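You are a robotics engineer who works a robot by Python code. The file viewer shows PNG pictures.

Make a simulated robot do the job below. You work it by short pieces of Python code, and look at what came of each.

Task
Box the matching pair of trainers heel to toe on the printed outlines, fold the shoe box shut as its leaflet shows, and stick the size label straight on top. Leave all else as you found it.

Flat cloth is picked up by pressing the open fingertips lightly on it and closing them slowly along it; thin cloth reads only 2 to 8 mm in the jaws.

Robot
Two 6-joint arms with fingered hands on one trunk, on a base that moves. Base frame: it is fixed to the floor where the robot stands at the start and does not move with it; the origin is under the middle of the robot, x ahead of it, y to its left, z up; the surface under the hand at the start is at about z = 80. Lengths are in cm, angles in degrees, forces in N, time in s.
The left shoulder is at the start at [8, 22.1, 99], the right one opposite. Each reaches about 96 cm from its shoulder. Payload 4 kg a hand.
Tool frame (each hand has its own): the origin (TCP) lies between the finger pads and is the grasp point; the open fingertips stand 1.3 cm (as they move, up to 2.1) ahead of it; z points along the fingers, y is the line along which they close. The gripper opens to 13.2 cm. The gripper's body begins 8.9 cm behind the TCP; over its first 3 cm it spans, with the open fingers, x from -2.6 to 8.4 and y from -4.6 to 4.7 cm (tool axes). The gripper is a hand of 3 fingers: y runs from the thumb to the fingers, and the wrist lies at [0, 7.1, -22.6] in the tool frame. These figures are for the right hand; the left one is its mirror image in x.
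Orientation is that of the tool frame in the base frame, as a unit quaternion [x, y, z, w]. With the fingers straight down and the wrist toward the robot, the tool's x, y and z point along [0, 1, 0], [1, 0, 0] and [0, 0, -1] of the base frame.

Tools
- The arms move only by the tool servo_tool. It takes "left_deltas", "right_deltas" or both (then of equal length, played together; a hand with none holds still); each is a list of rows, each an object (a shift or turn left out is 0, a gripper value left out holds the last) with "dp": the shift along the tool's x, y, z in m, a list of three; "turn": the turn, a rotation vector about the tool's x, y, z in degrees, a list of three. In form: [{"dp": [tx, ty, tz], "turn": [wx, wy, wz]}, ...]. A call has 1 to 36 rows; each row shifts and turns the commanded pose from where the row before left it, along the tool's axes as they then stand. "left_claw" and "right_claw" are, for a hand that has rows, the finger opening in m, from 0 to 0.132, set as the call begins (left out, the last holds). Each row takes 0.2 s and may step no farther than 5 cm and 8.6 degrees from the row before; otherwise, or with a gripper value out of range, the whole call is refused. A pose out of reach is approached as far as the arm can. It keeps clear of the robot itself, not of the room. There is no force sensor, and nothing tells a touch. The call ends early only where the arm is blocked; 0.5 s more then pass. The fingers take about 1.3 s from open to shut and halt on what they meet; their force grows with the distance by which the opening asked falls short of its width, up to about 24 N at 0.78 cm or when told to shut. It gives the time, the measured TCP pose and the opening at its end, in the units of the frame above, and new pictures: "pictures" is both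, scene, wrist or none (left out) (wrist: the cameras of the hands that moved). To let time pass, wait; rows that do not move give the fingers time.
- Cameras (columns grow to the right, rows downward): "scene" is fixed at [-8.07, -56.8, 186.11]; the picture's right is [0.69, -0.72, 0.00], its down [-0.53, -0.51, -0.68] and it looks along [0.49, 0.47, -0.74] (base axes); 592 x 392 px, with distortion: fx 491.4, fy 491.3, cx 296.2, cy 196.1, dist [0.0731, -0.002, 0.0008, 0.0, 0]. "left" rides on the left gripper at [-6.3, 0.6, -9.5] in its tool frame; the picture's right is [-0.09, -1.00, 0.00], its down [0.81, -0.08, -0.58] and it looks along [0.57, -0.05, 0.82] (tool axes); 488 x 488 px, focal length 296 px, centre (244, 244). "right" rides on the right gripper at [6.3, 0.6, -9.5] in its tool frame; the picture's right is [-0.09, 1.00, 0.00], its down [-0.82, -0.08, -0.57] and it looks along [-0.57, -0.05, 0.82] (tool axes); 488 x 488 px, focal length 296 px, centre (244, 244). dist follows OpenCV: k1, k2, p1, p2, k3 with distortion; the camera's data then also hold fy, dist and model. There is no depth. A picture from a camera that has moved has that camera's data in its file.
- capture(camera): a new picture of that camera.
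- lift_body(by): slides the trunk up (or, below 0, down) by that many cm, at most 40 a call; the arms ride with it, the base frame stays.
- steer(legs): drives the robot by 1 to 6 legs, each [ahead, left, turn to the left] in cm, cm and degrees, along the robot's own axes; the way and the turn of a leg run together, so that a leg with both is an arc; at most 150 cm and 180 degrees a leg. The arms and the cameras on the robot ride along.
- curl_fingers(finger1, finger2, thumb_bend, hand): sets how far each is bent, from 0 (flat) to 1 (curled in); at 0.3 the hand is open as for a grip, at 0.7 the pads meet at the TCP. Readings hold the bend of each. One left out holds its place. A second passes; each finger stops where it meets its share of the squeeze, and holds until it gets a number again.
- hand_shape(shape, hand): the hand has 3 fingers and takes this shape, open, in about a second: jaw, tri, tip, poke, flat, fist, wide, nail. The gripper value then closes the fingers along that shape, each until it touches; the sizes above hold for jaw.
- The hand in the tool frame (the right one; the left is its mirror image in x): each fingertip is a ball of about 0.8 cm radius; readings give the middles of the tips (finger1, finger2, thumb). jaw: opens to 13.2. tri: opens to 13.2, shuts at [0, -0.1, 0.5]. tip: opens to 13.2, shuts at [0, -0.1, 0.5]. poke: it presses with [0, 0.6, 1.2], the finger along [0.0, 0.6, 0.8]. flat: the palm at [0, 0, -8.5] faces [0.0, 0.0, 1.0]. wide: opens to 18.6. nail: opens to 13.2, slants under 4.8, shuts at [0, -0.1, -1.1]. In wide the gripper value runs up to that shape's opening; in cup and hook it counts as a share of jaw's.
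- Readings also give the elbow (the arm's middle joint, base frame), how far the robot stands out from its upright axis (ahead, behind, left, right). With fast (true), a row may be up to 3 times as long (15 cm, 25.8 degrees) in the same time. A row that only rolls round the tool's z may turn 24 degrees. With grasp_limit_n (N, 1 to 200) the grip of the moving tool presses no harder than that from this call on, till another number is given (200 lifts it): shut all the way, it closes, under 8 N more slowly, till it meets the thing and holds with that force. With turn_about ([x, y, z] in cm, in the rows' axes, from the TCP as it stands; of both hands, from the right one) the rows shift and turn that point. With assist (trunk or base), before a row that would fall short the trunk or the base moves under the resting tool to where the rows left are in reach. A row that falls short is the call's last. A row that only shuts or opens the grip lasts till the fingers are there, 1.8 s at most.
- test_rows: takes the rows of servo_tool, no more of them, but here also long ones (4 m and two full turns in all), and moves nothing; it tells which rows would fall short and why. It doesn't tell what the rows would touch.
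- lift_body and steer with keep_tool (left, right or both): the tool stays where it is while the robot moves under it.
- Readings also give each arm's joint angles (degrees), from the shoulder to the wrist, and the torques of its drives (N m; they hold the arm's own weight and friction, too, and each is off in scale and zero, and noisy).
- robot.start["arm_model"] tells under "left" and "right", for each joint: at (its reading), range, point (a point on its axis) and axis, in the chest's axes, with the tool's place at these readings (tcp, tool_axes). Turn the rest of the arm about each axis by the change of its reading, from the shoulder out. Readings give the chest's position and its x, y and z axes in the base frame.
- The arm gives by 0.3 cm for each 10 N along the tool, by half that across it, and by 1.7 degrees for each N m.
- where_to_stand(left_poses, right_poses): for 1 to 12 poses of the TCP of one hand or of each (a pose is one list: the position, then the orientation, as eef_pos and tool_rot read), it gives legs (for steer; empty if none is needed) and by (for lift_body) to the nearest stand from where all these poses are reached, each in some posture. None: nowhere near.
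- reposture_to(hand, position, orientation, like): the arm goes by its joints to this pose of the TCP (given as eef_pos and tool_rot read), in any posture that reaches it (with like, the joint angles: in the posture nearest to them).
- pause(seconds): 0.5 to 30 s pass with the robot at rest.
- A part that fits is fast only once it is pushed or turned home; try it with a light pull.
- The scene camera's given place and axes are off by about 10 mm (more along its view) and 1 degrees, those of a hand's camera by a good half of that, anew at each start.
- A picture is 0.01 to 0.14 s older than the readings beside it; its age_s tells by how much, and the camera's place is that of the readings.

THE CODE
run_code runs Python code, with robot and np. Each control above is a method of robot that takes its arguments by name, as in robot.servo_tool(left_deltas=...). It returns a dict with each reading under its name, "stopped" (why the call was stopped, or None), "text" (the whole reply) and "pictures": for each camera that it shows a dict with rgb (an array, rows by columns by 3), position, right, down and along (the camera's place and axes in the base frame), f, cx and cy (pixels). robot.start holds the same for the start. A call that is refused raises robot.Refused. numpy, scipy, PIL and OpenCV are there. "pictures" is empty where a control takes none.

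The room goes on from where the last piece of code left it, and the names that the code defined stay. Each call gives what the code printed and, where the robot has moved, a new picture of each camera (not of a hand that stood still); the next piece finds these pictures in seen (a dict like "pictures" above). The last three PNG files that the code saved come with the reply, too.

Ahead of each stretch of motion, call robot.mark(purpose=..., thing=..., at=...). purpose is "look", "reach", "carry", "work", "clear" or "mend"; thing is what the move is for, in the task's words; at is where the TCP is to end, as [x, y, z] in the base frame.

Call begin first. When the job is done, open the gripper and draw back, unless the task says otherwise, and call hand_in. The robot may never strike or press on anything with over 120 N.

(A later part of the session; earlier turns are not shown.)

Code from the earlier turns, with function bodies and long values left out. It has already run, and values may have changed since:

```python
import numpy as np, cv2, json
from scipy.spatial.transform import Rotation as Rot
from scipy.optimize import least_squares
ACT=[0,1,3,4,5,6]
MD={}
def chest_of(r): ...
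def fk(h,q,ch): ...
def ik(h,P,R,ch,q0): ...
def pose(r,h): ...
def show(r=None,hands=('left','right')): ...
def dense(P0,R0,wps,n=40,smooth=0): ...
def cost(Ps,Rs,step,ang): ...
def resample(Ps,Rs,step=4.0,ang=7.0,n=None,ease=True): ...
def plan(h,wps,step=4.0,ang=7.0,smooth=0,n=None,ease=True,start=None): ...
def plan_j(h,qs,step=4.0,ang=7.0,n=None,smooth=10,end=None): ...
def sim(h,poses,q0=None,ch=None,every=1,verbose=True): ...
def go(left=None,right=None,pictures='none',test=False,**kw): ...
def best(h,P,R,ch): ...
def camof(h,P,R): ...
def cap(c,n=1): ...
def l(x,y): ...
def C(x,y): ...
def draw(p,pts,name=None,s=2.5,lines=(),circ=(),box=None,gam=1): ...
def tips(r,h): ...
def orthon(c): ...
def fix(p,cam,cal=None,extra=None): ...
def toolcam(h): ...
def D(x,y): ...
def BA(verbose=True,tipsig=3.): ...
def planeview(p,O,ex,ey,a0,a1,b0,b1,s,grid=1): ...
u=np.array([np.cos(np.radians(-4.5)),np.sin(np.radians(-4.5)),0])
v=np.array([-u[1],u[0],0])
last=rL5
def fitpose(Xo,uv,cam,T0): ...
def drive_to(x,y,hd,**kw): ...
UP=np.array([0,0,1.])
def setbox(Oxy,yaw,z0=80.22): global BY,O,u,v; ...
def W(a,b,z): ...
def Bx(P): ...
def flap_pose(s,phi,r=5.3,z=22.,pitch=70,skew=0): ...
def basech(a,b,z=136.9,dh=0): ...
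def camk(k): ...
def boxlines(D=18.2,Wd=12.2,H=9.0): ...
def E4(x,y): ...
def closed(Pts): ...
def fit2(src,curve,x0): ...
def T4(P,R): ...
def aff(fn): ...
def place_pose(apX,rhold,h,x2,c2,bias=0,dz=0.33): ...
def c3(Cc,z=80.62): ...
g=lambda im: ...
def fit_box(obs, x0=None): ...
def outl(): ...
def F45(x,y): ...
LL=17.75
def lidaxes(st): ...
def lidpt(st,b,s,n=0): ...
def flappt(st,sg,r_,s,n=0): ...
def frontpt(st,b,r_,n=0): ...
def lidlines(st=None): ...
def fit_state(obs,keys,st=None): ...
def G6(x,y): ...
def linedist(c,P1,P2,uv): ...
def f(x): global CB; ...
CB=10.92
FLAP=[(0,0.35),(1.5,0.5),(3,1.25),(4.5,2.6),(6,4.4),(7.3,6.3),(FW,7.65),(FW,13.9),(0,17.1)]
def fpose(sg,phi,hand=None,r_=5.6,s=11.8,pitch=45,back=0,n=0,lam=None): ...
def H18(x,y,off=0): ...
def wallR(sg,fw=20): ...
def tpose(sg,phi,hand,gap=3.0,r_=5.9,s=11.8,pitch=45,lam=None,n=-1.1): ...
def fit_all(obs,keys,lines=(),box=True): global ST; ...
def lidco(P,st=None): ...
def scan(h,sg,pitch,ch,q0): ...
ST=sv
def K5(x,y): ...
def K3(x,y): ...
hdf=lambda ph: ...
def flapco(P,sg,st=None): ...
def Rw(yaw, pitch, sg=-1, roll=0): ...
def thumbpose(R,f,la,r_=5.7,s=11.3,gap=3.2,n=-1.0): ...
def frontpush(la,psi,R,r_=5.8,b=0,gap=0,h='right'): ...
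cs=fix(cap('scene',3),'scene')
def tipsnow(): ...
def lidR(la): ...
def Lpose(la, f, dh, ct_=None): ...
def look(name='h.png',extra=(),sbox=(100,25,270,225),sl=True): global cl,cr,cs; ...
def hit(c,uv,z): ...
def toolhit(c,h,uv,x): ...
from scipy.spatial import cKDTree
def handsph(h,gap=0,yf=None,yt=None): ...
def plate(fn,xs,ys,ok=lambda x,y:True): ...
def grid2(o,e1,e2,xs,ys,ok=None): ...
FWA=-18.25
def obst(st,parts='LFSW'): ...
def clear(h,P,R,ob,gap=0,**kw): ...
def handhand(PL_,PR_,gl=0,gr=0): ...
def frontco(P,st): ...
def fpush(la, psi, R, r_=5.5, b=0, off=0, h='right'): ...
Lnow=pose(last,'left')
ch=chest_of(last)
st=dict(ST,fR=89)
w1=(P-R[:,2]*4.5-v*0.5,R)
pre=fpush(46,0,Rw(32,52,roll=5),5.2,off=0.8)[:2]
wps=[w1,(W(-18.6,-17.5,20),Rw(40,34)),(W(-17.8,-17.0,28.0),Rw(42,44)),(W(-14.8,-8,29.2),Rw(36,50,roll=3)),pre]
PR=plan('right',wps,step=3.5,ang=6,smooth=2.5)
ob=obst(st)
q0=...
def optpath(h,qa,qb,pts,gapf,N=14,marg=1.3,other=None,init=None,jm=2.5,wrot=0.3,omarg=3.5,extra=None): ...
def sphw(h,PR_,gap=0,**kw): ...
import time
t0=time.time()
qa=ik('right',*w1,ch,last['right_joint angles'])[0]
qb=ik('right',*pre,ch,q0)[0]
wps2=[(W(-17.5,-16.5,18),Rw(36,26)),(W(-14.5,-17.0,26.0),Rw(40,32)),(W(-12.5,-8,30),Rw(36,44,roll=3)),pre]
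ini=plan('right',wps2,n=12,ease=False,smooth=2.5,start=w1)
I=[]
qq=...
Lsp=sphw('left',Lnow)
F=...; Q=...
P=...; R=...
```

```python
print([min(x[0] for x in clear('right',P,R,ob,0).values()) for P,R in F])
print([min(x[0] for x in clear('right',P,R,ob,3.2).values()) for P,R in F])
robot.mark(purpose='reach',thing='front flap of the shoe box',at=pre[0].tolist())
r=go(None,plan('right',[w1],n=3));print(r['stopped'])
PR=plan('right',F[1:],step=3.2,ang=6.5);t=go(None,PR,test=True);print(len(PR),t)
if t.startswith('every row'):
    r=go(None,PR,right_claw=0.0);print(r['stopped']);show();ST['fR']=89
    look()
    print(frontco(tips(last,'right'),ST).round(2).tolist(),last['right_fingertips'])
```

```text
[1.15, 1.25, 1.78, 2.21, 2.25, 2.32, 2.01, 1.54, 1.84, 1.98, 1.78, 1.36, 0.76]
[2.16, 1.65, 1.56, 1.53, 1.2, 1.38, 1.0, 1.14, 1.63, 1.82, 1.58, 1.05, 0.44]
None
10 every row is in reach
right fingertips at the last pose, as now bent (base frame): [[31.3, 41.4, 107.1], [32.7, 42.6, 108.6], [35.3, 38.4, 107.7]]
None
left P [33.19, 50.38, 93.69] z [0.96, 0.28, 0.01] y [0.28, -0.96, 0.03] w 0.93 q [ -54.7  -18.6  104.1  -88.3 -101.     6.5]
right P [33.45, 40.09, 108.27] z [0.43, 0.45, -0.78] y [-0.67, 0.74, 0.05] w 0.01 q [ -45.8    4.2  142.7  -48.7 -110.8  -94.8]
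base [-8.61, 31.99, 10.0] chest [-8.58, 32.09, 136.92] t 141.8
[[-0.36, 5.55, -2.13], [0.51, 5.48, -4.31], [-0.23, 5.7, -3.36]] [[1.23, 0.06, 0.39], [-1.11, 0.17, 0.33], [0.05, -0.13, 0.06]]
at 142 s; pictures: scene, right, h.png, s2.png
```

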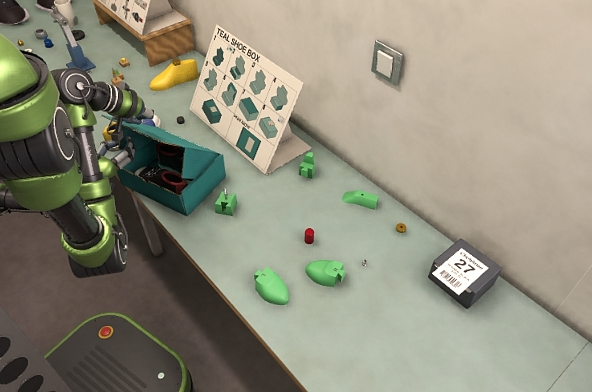

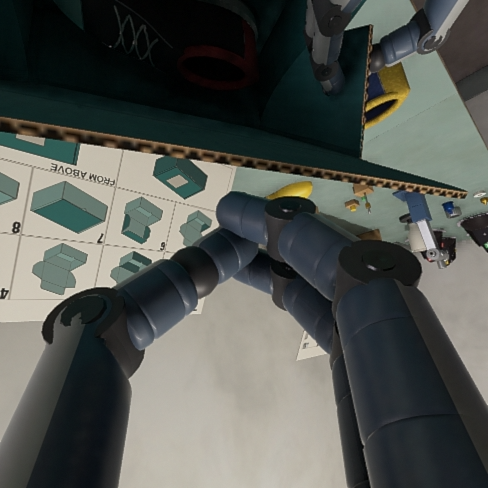

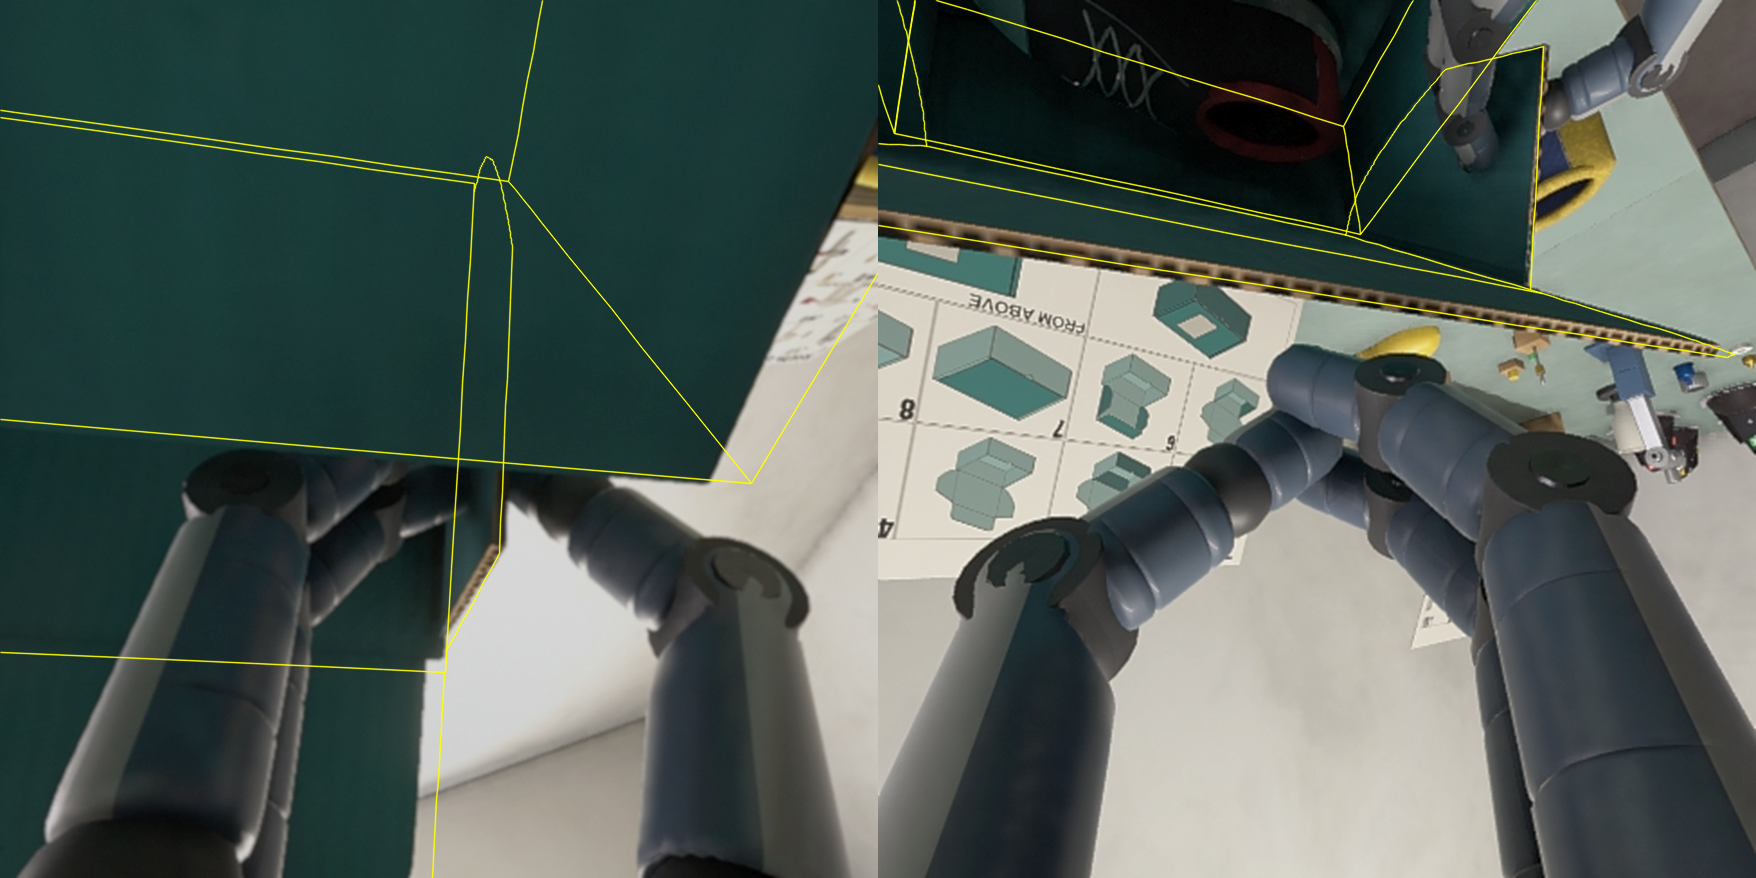

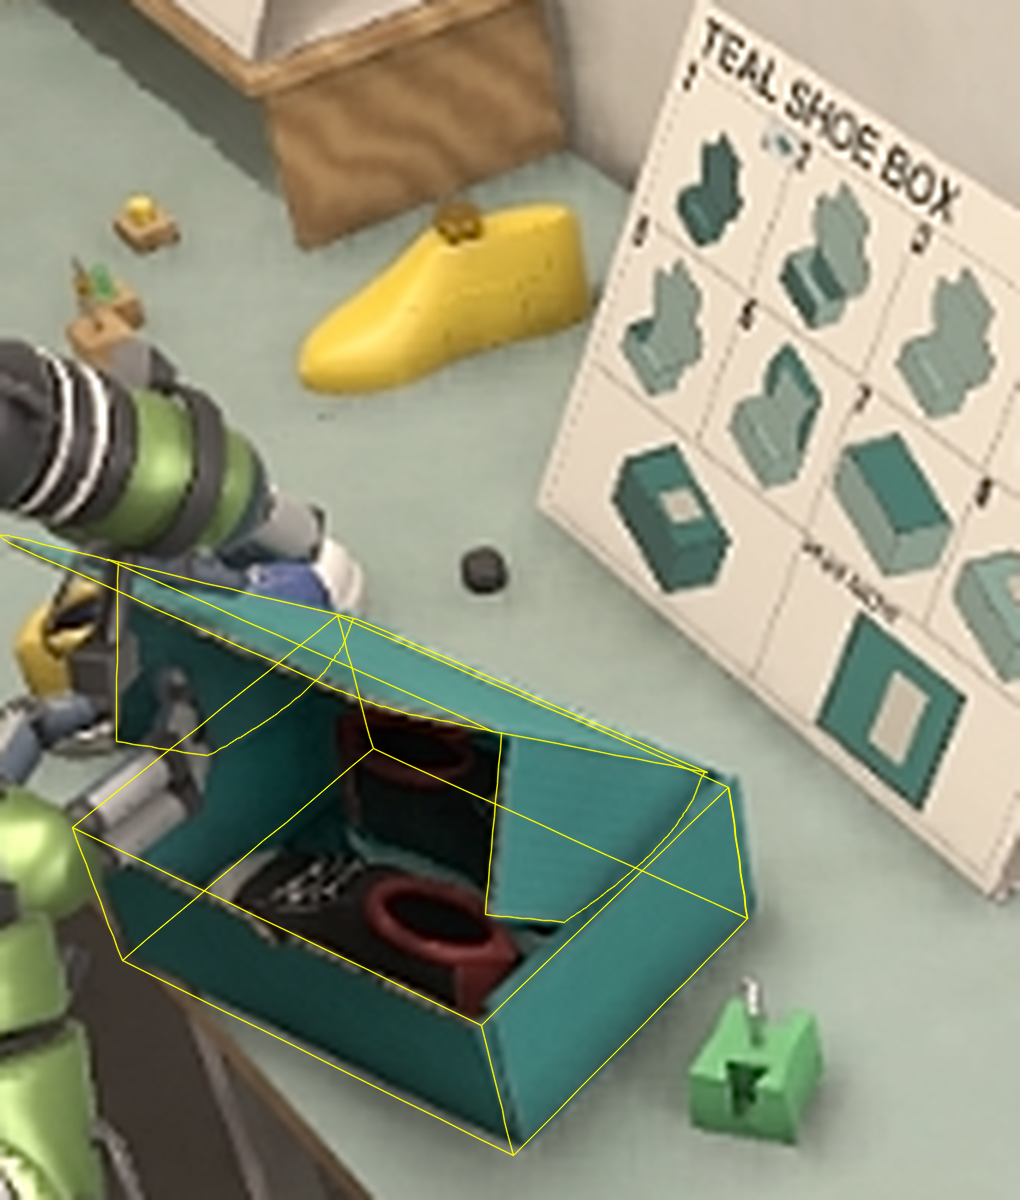

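```python
draw(cs,[],'s2.png',s=10,box=(105,105,235,225),gam=0.7)
G10=lambda x,y:(105+x/10,105+y/10)
def handsph(h,gap=0,yf=None,yt=None):
    m=1 if h=='right' else -1;S=[];nm=[]
    zt=0.45
    if yf is None: yf=gap/2+0.8 if gap>0 else 0.1
    if yt is None: yt=gap/2+0.9 if gap>0 else 0.13;zt=0.45 if gap>0 else 0.06
    for name,x,y,sg,z in (('f1',1.2*m,yf,1,0.5 if gap>0 else 0.37),('f2',-1.2*m,yf,1,0.5 if gap>0 else 0.35),('th',0,yt,-1,zt)):
        k=y-0.8;pts=[(y,z,0.8),(y+1.7-0.15*min(k,5),-1.05-0.2*min(k,4),0.85),(3.9+0.47*k,-4.15-0.3*min(k,3),1.1),(2.6,-9,1.15)]
        for i,(A,Bb) in enumerate(zip(pts[:-1],pts[1:])):
            for t in np.linspace(0,1,6)[:-1]:
                p=np.array(A)*(1-t)+np.array(Bb)*t;S.append([x,sg*p[0],p[1],p[2]]);nm.append('%s.%d'%(name,i) if (i or t) else name)
    for y in (-2,0,2): S.append([0,y,-11.3,2.7]);nm.append('palm')
    for z,y in ((-14,0.5),(-17,2),(-20,4.5),(-22.6,7.1)): S.append([0,y,z,4.4]);nm.append('wrist')
    S.append([-4.6*m,1,-15,1.6]);nm.append('topbox')
    for x,z in ((6.6,-10.3),(5,-11.5),(3.5,-12.5)): S.append([x*m,0.6,z,1.9]);nm.append('cam')
    return np.array(S),nm
Lnow=pose(last,'left');q0=np.array(last['right_joint angles'])
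for la,psi,yw,pt,ro,rr_ in [(46,0,32,52,5,5.2),(46,20,31,48,4,5.1),(46,40,30,42,2,5.0),(46,60,28,34,0,4.9),(46,83,26,25,0,4.9),(50,106,24,14,0,4.8),(68,106,22,6,0,4.7)]:
    P,R,inf=fpush(la,psi,Rw(yw,pt,roll=ro),rr_);q0,e=ik('right',P,R,ch,q0);st=dict(ST,lam=la,psi=psi)
    print(la,psi,Bx(P),inf,q0[ACT],'e%.1f'%e,handhand(Lnow,(P,R)),clear('right',P,R,obst(st,'W')),frontco(np.array(last['right_fingertips'])@R.T+P,st)[:,1:].round(2).tolist())
```

```text
46 0 [-14.98  -0.15  27.28] ('f1.1', [0.92, 7.96]) [ -46.29    3.12  142.19  -48.65 -110.49  -93.49] e0.0 (11.4, 'f2.2', 'f1') {'walls': (16.59, 'f1')} [[5.38, -1.25], [5.28, -3.42], [5.52, -2.47]]
46 20 [-16.78  -0.16  25.81] ('f1', [-0.33, 5.62]) [ -49.98   -3.95  144.22  -50.24 -105.66  -85.62] e0.0 (10.1, 'f2.2', 'f1') {'walls': (14.91, 'f1')} [[5.6, -0.92], [4.9, -3.0], [5.38, -2.14]]
46 40 [-17.82  -0.17  24.07] ('f1', [-0.31, 5.76]) [-53.55 -12.26 144.34 -52.56 -97.17 -74.89] e0.0 (8.8, 'f2.2', 'f1') {'walls': (13.08, 'f1')} [[5.74, -0.91], [4.56, -2.78], [5.23, -2.04]]
46 60 [-18.17  -0.18  22.09] ('f1', [-0.26, 5.83]) [-57.45 -19.94 141.31 -58.31 -88.06 -59.87] e0.0 (6.4, 'wrist', 'cam') {'walls': (11.04, 'f1')} [[5.82, -0.91], [4.26, -2.52], [5.09, -1.91]]
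46 83 [-17.74  -0.18  19.79] ('f1', [-0.16, 6.0]) [-59.97 -24.68 134.96 -65.8  -81.08 -41.89] e0.0 (3.8, 'wrist', 'cam') {'walls': (8.7, 'f1')} [[6.01, -0.91], [4.04, -2.08], [5.04, -1.68]]
50 106 [-16.83  -0.18  16.82] ('f1', [-0.06, 6.0]) [-61.38 -26.53 124.26 -76.72 -75.8  -20.07] e0.0 (1.5, 'wrist', 'wrist') {'walls': (5.85, 'f1.0')} [[6.02, -0.91], [3.76, -1.46], [4.88, -1.37]]
68 106 [-18.11  -0.17  11.36] ('f1', [0.02, 5.9]) [-66.68 -25.87 109.51 -86.29 -80.03   1.74] e0.0 (-2.2, 'wrist', 'wrist') {'walls': (0.3, 'f1.0')} [[5.93, -0.92], [3.6, -1.03], [4.74, -1.16]]
at 142 s; pictures: s2.png
```

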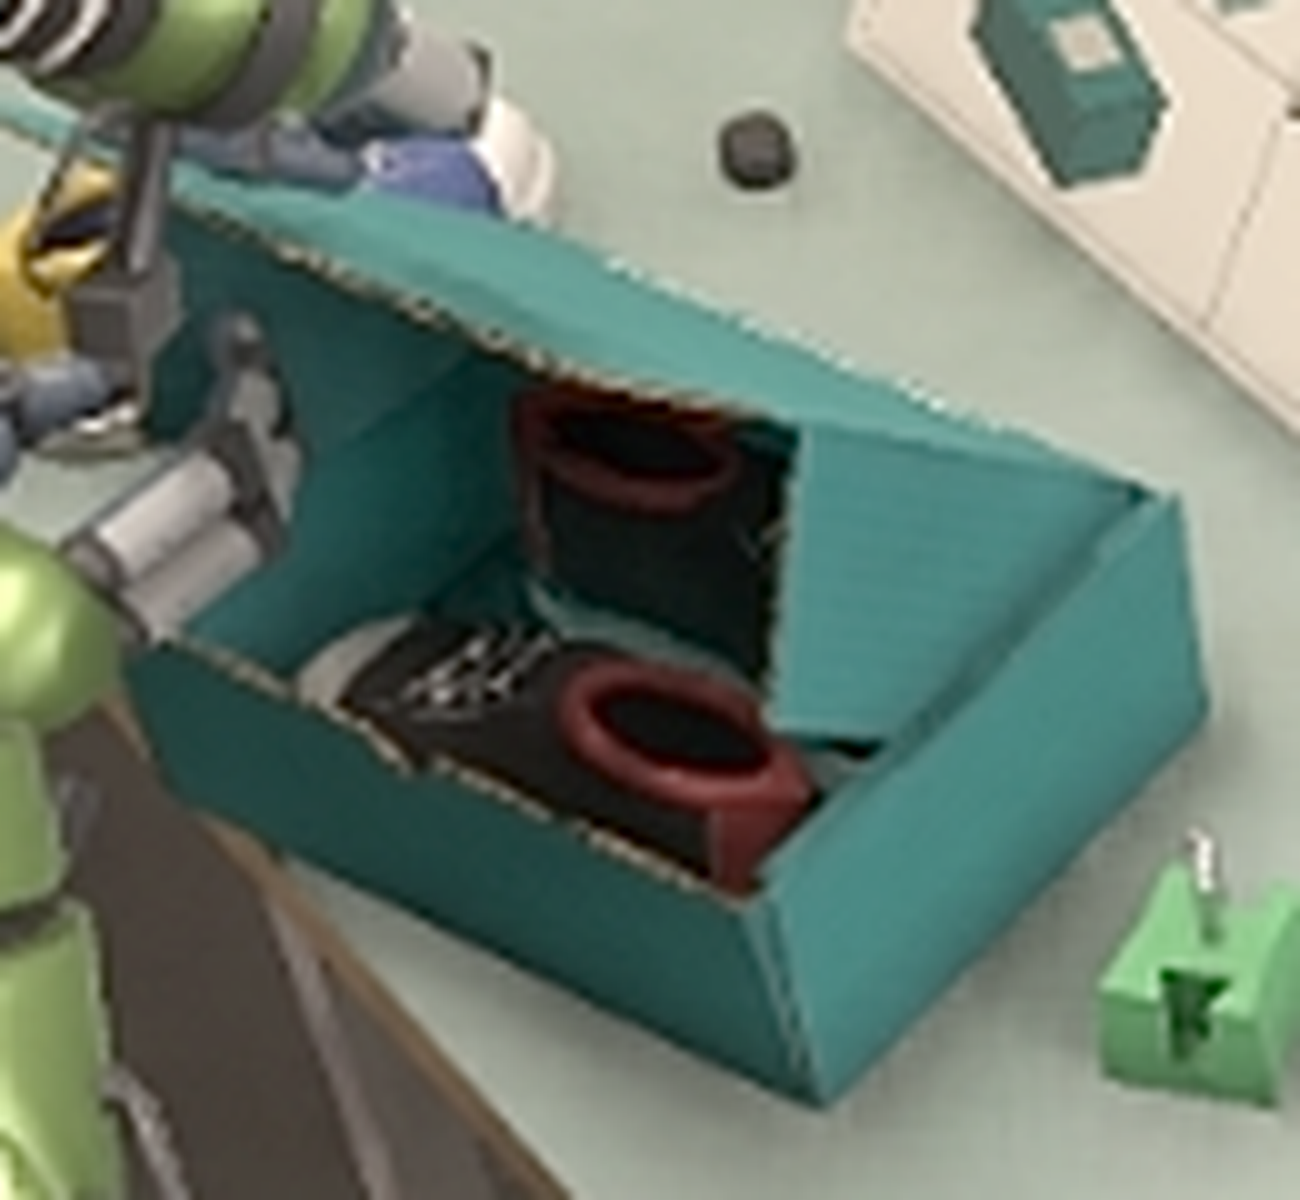

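```python
crr=fix(cap('right',6),'right')
draw(crr,[],'a.png',s=3.6,box=(0,0,488,220),gam=0.42)
draw(cs,[],'s2.png',s=10,box=(105,105,235,225),gam=0.7,lines=boxlines())
```

```text
at 142 s; pictures: a.png, s2.png
```

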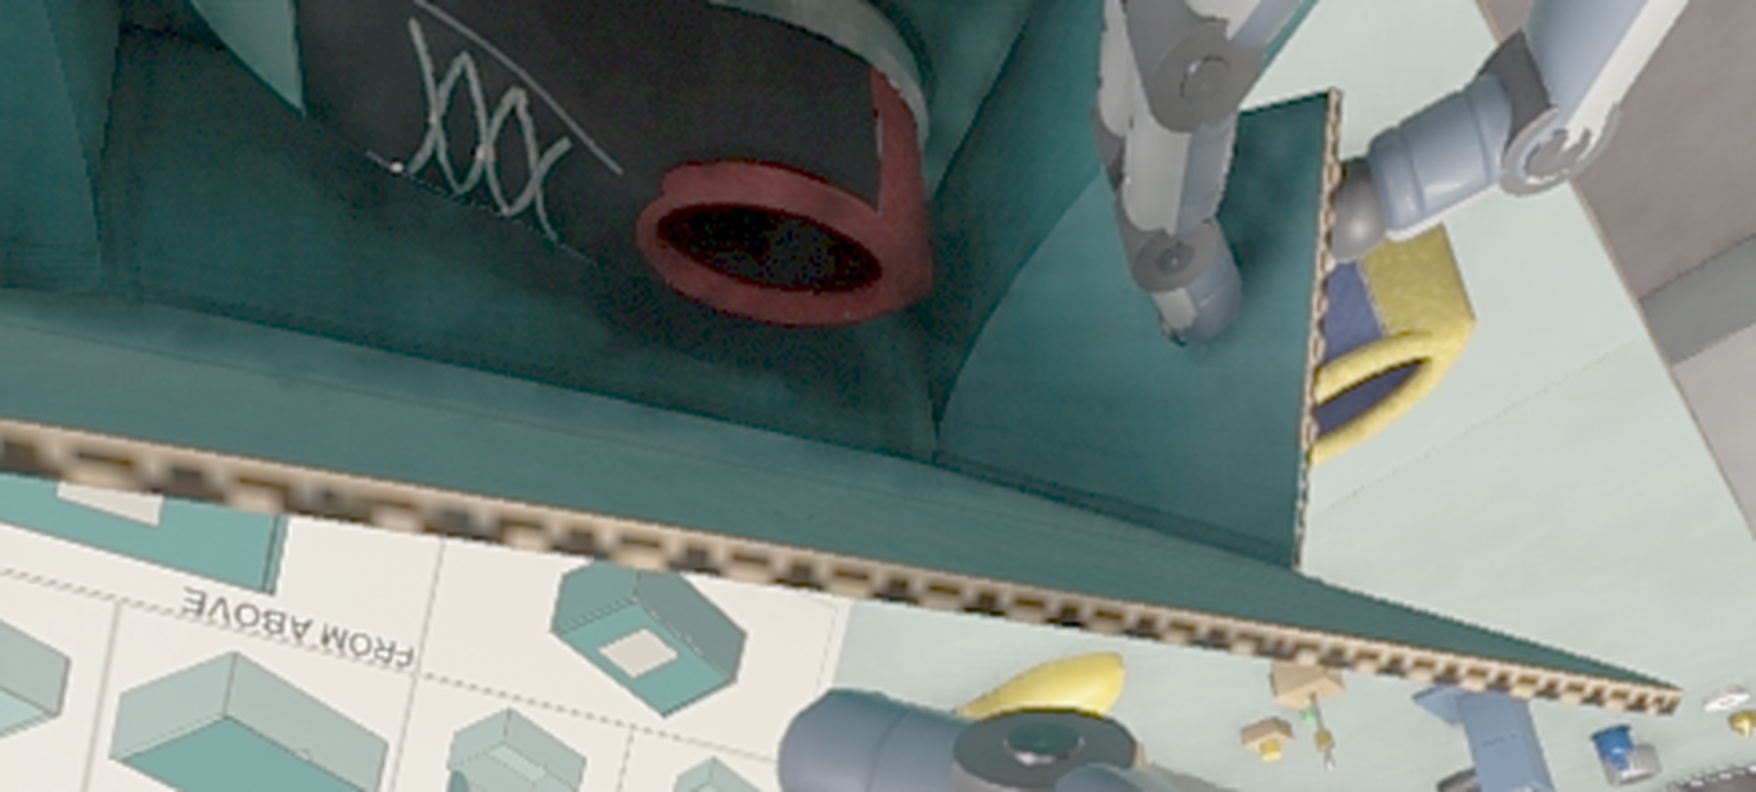

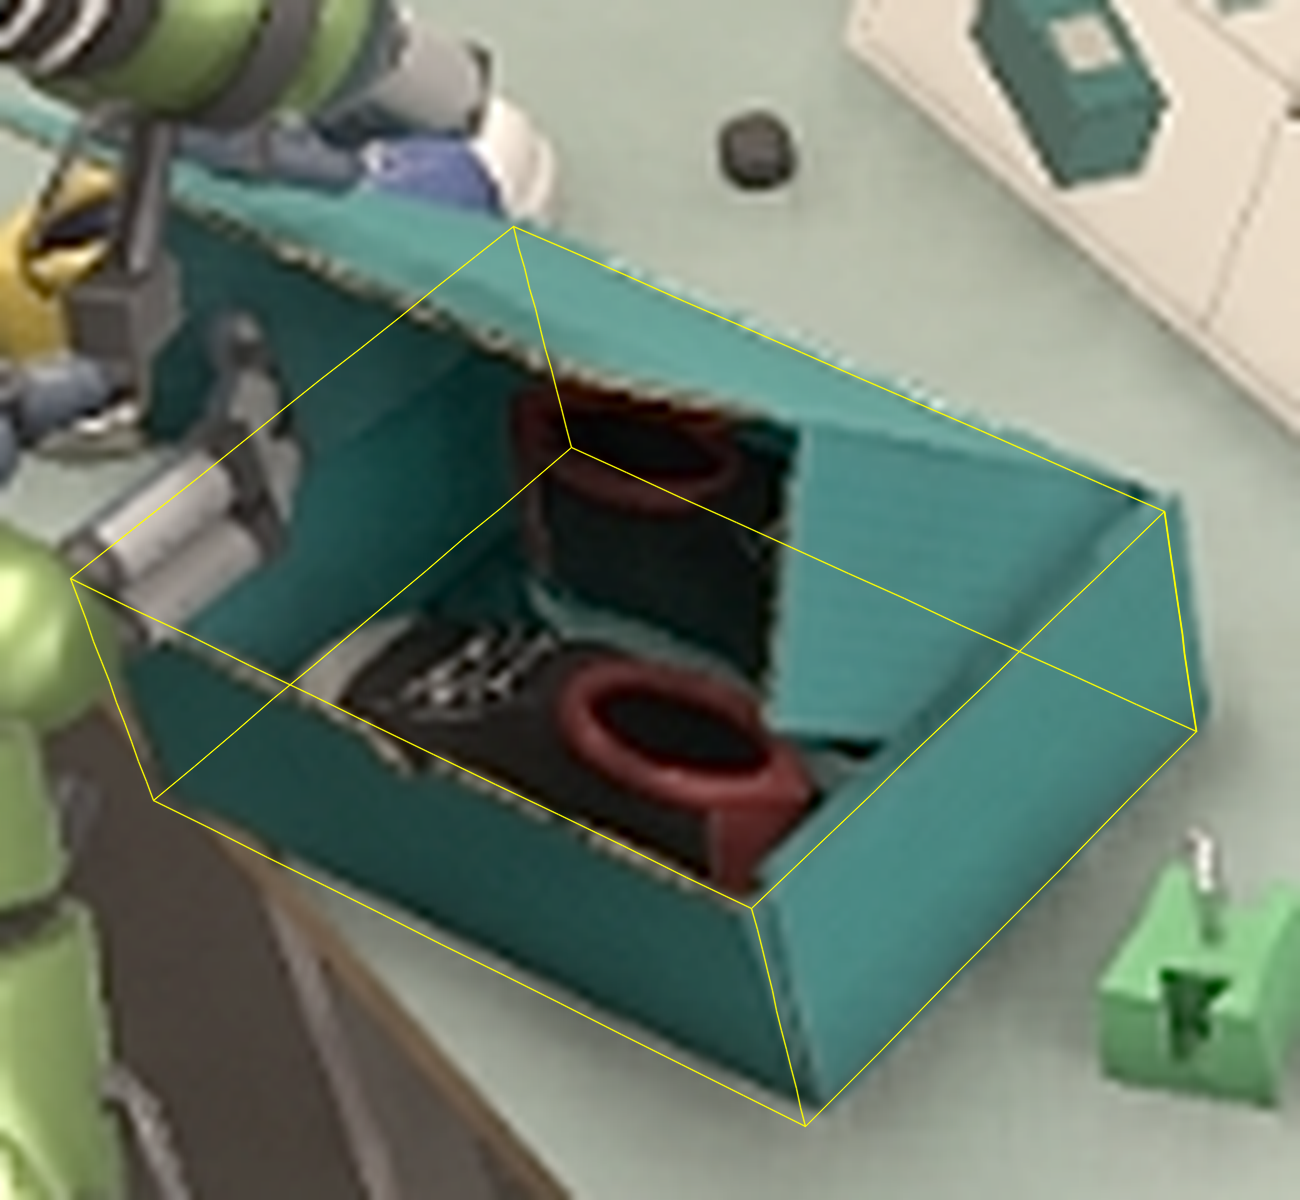

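```python
A36=lambda x,y:(x/3.6,y/3.6)
obs=[(cs,lambda s:W(-18.1,-12.2,0.05),*G10(823,1108)),(cs,lambda s:W(-0.1,-12.2,0.05),*G10(1210,714)),(cs,lambda s:W(-0.1,-12.2,9.0),*G10(1176,494)),
(cs,lambda s:lidpt(s,-CB,LL),*G10(800,422)),(cs,lambda s:flappt(s,-1,8.12,13.9),*G10(770,728)),(cs,lambda s:flappt(s,-1,8.12,7.65),*G10(897,742)),
(crr,lambda s:flappt(s,1,8.12,13.9),*A36(1334,92)),(crr,lambda s:flappt(s,1,0,17.3),*A36(1298,568)),(crr,lambda s:lidpt(s,CB-0.15,0.15,0.15),*A36(935,458))]
lines=[(cs,lambda s:(W(-18.2,-12,0.05),W(-18.2,12,0.05)),*G10(*p)) for p in [(300,858),(500,953),(700,1050)]]+[(crr,lambda s:(frontpt(s,-8,7.8),frontpt(s,8,7.8)),*A36(*p)) for p in [(0,445),(600,545),(1200,640),(1600,695)]]
fit_all(obs,['lam','fL','fR','hb','psi'],lines=lines)
print(Bx(lidpt(ST,0,0)),Bx(lidpt(ST,0,LL)),flapco(tips(last,'left'),1).round(2).tolist())
draw(crr,[],'a.png',s=3.6,box=(0,0,488,220),gam=0.42,lines=lidlines()+boxlines())
```

```text
box [48.02 43.84] 14.78 {'hb': -0.15, 'lam': 46.76, 'fL': 88.95, 'fR': 89.63, 'psi': -2.04}
res [ 1.4  0.5 -0.   1.2  0.7  1.4 -3.6  0.4 -0.2 -0.2  0.8 -1.3  0.1 -0.2  1.9  0.9 -2.7  2.  -0.5 -0.1  0.1 -2.   0.6  1.8  0.3]
[-0.3   0.    9.25] [-13.23  -0.    21.41] [[6.17, 10.92, 0.83], [4.39, 12.59, 0.76], [5.4, 11.81, -0.73]]
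at 142 s; pictures: a.png
```

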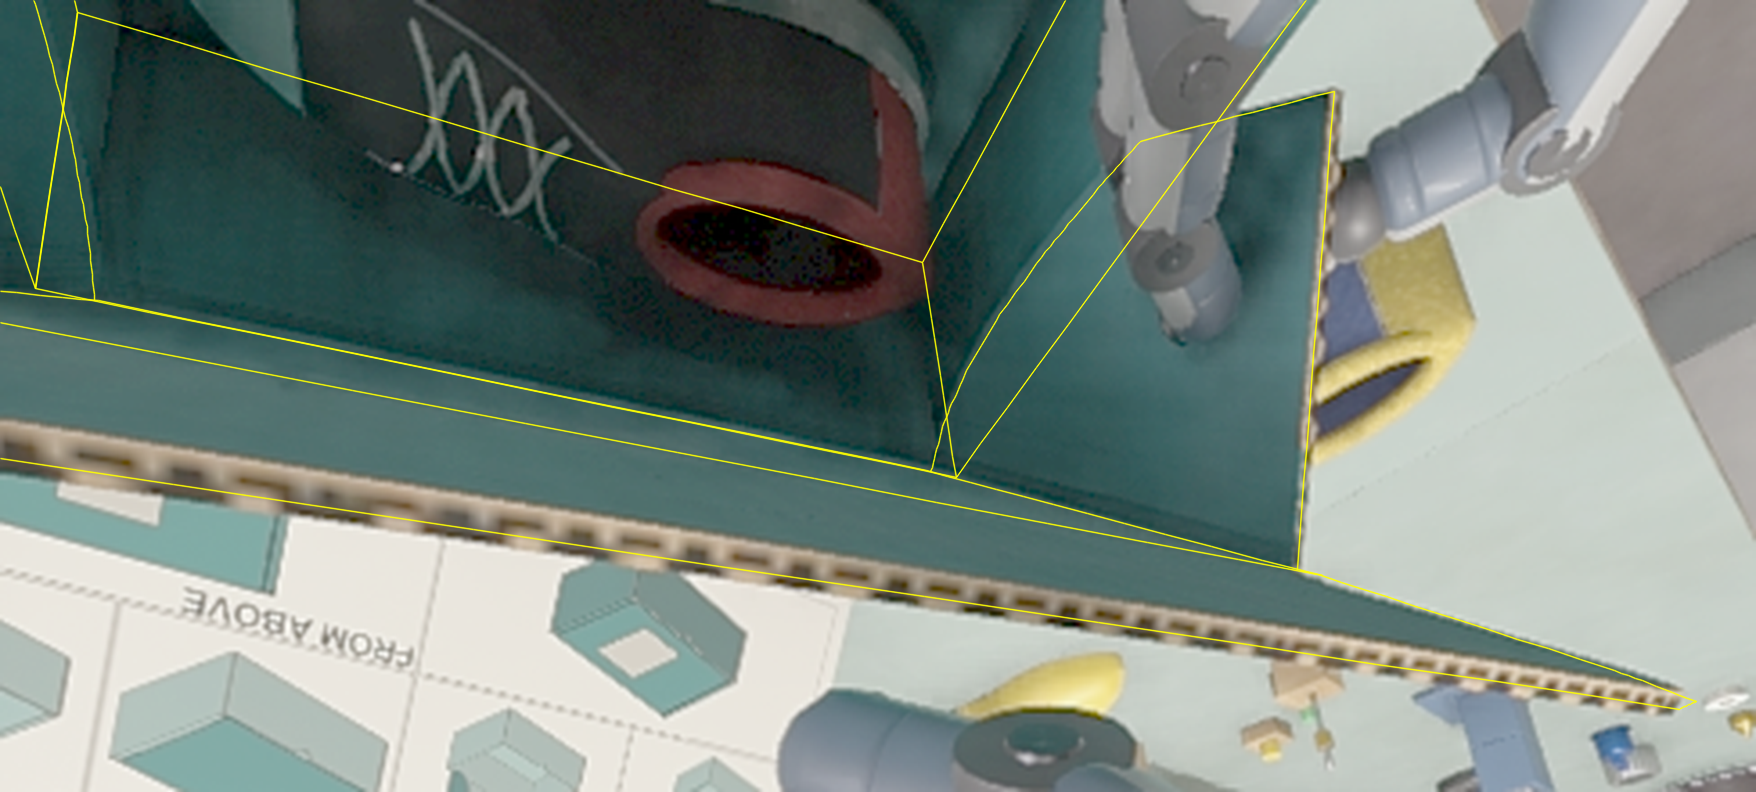

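```python
ST.update(hb=-0.08,lam=46.9,fL=90,fR=88.5);FWA=-18.75;la=ST['lam']
ps_=[(0,32,52,5,5.2),(10,31.5,50,4.5,5.15),(20,31,48,4,5.1),(30,30.5,45,3,5.05),(40,30,42,2,5.0),(50,30,38,1,4.95),(60,30,35,0,4.9),(70,30,32,0,4.9),(81,30,28,0,4.85)]
wp=[fpush(la,psi,Rw(yw,pt,roll=ro),rr_)[:2] for psi,yw,pt,ro,rr_ in ps_]
print(clear('left',*Lnow,obst(dict(ST,psi=81),'F'),yf=-0.1,yt=1.64),handhand(Lnow,wp[-1]))
PR=plan('right',wp,step=0.9,ang=4);t=go(None,PR,test=True);print(len(PR),t)
if t.startswith('every row'):
    robot.mark(purpose='work',thing='front flap of the shoe box',at=wp[-1][0].tolist())
    r=go(None,PR);print(r['stopped']);show();ST['psi']=81
    look()
    print(frontco(tips(last,'right'),ST).round(2).tolist(),last['right_fingertips'])
```

```text
{'front': (0.61, 'f2.2')} (5.1, 'wrist', 'cam')
12 every row is in reach
right fingertips at the last pose, as now bent (base frame): [[30.2, 38.8, 98.6], [30.9, 39.6, 100.7], [30.6, 38.9, 99.8]]
None
left P [33.18, 50.47, 93.52] z [0.96, 0.28, 0.01] y [0.28, -0.96, 0.03] w 0.88 q [ -54.5  -18.5  103.8  -88.3 -100.8    6.8]
right P [30.56, 38.9, 99.84] z [0.63, 0.62, -0.47] y [-0.7, 0.71, -0.0] w 0.01 q [-55.7 -26.2 137.6 -60.3 -76.1 -49. ]
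base [-8.61, 32.0, 10.1] chest [-8.57, 32.05, 136.92] t 144.7
[[-0.42, 5.95, -0.85], [0.23, 3.99, -1.92], [-0.42, 4.96, -1.54]] [[1.21, 0.05, 0.34], [-1.11, 0.17, 0.33], [0.05, -0.13, 0.06]]
at 145 s; pictures: scene, right, h.png, s2.png
```

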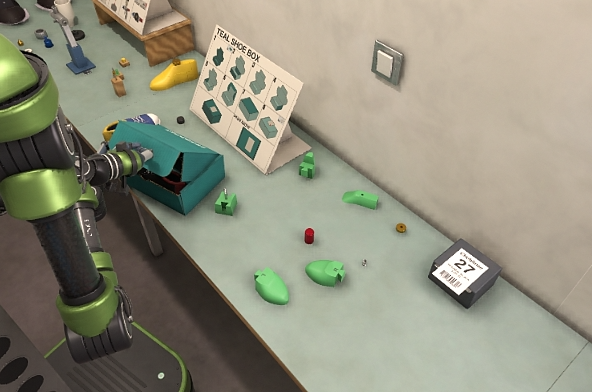

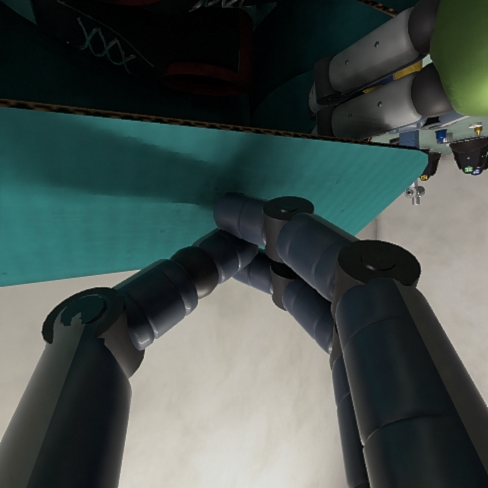

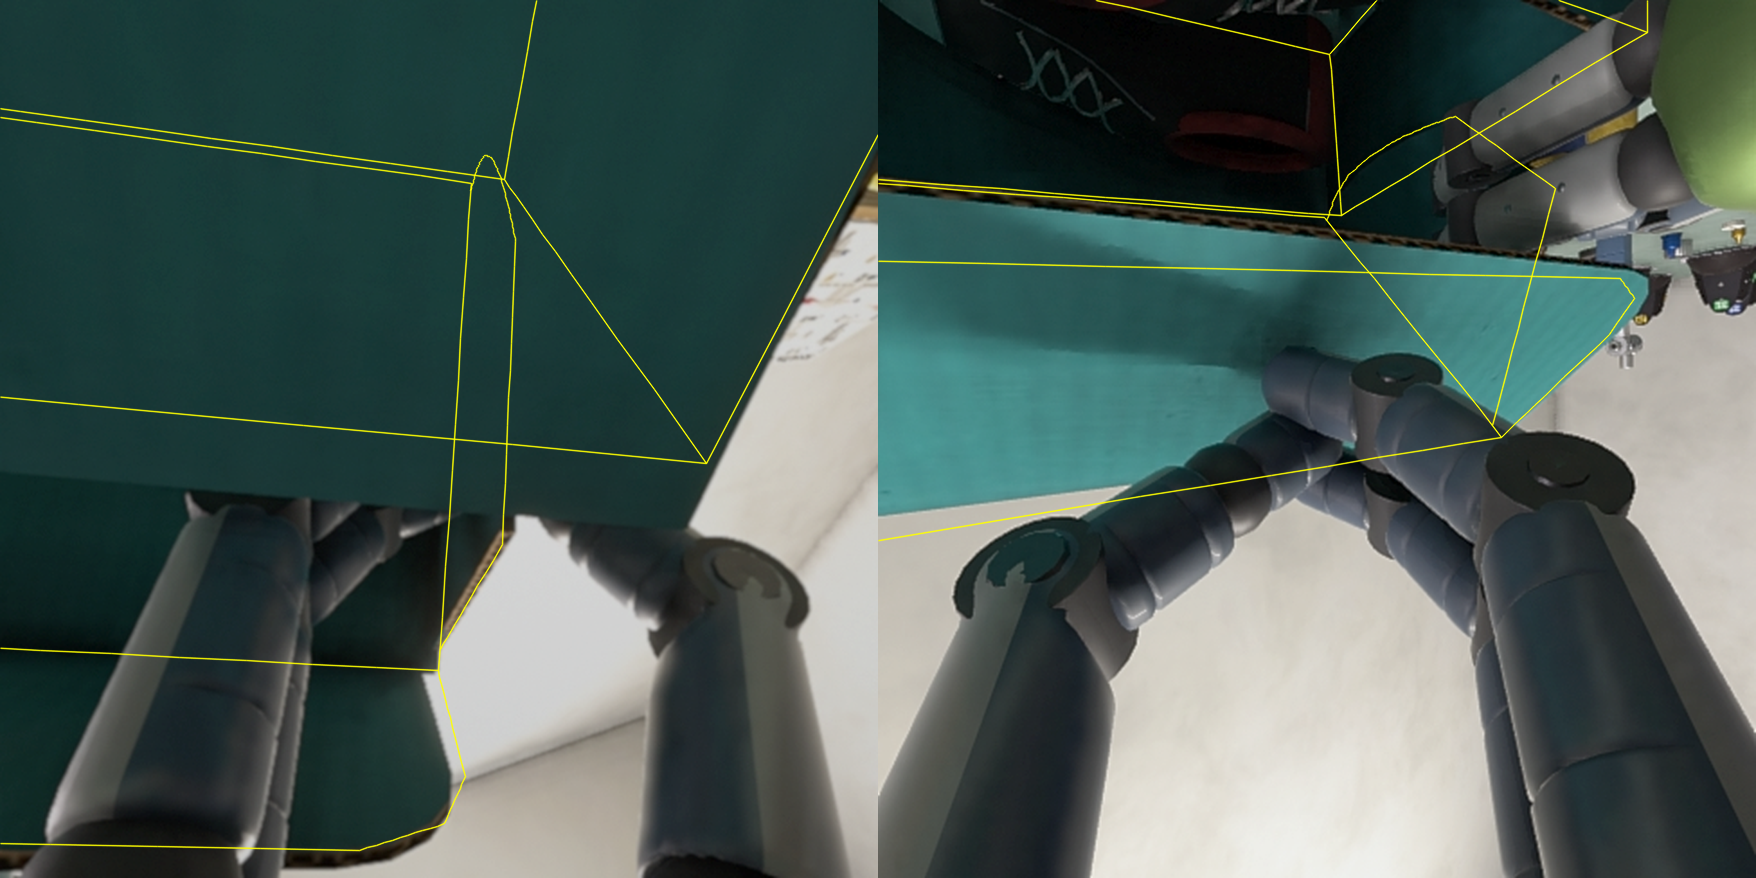

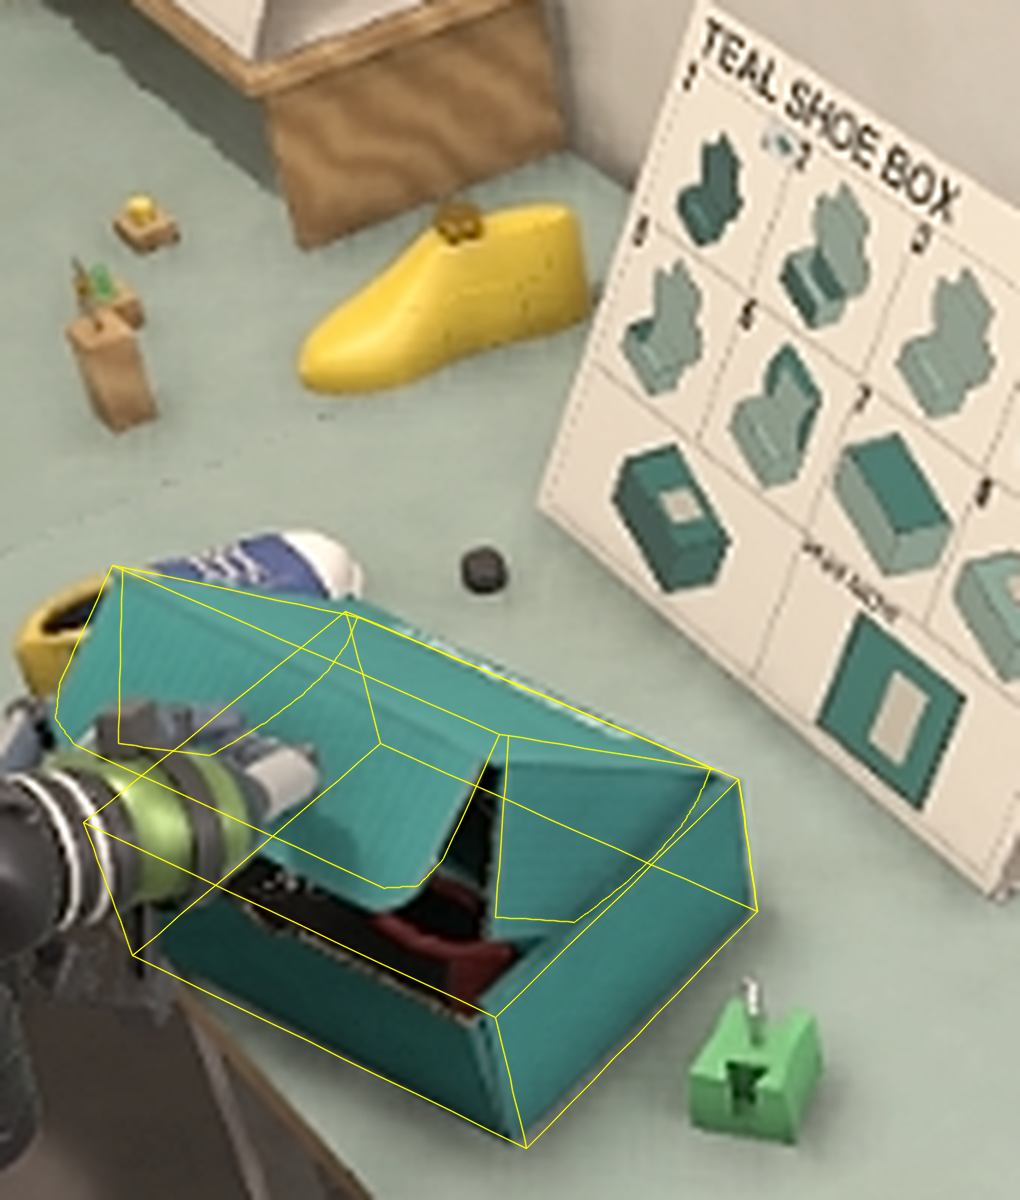

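```python
cs=fix(cap('scene',6),'scene');crr=fix(cap('right',4),'right')
draw(cs,[],'s1.png',s=10,box=(105,105,235,225),gam=0.7)
draw(cs,[],'s2.png',s=10,box=(105,105,235,225),gam=0.7,lines=boxlines())
draw(crr,[],'a.png',s=3.6,box=(0,0,488,300),gam=0.5)
```

```text
at 145 s; pictures: s1.png, s2.png, a.png
```

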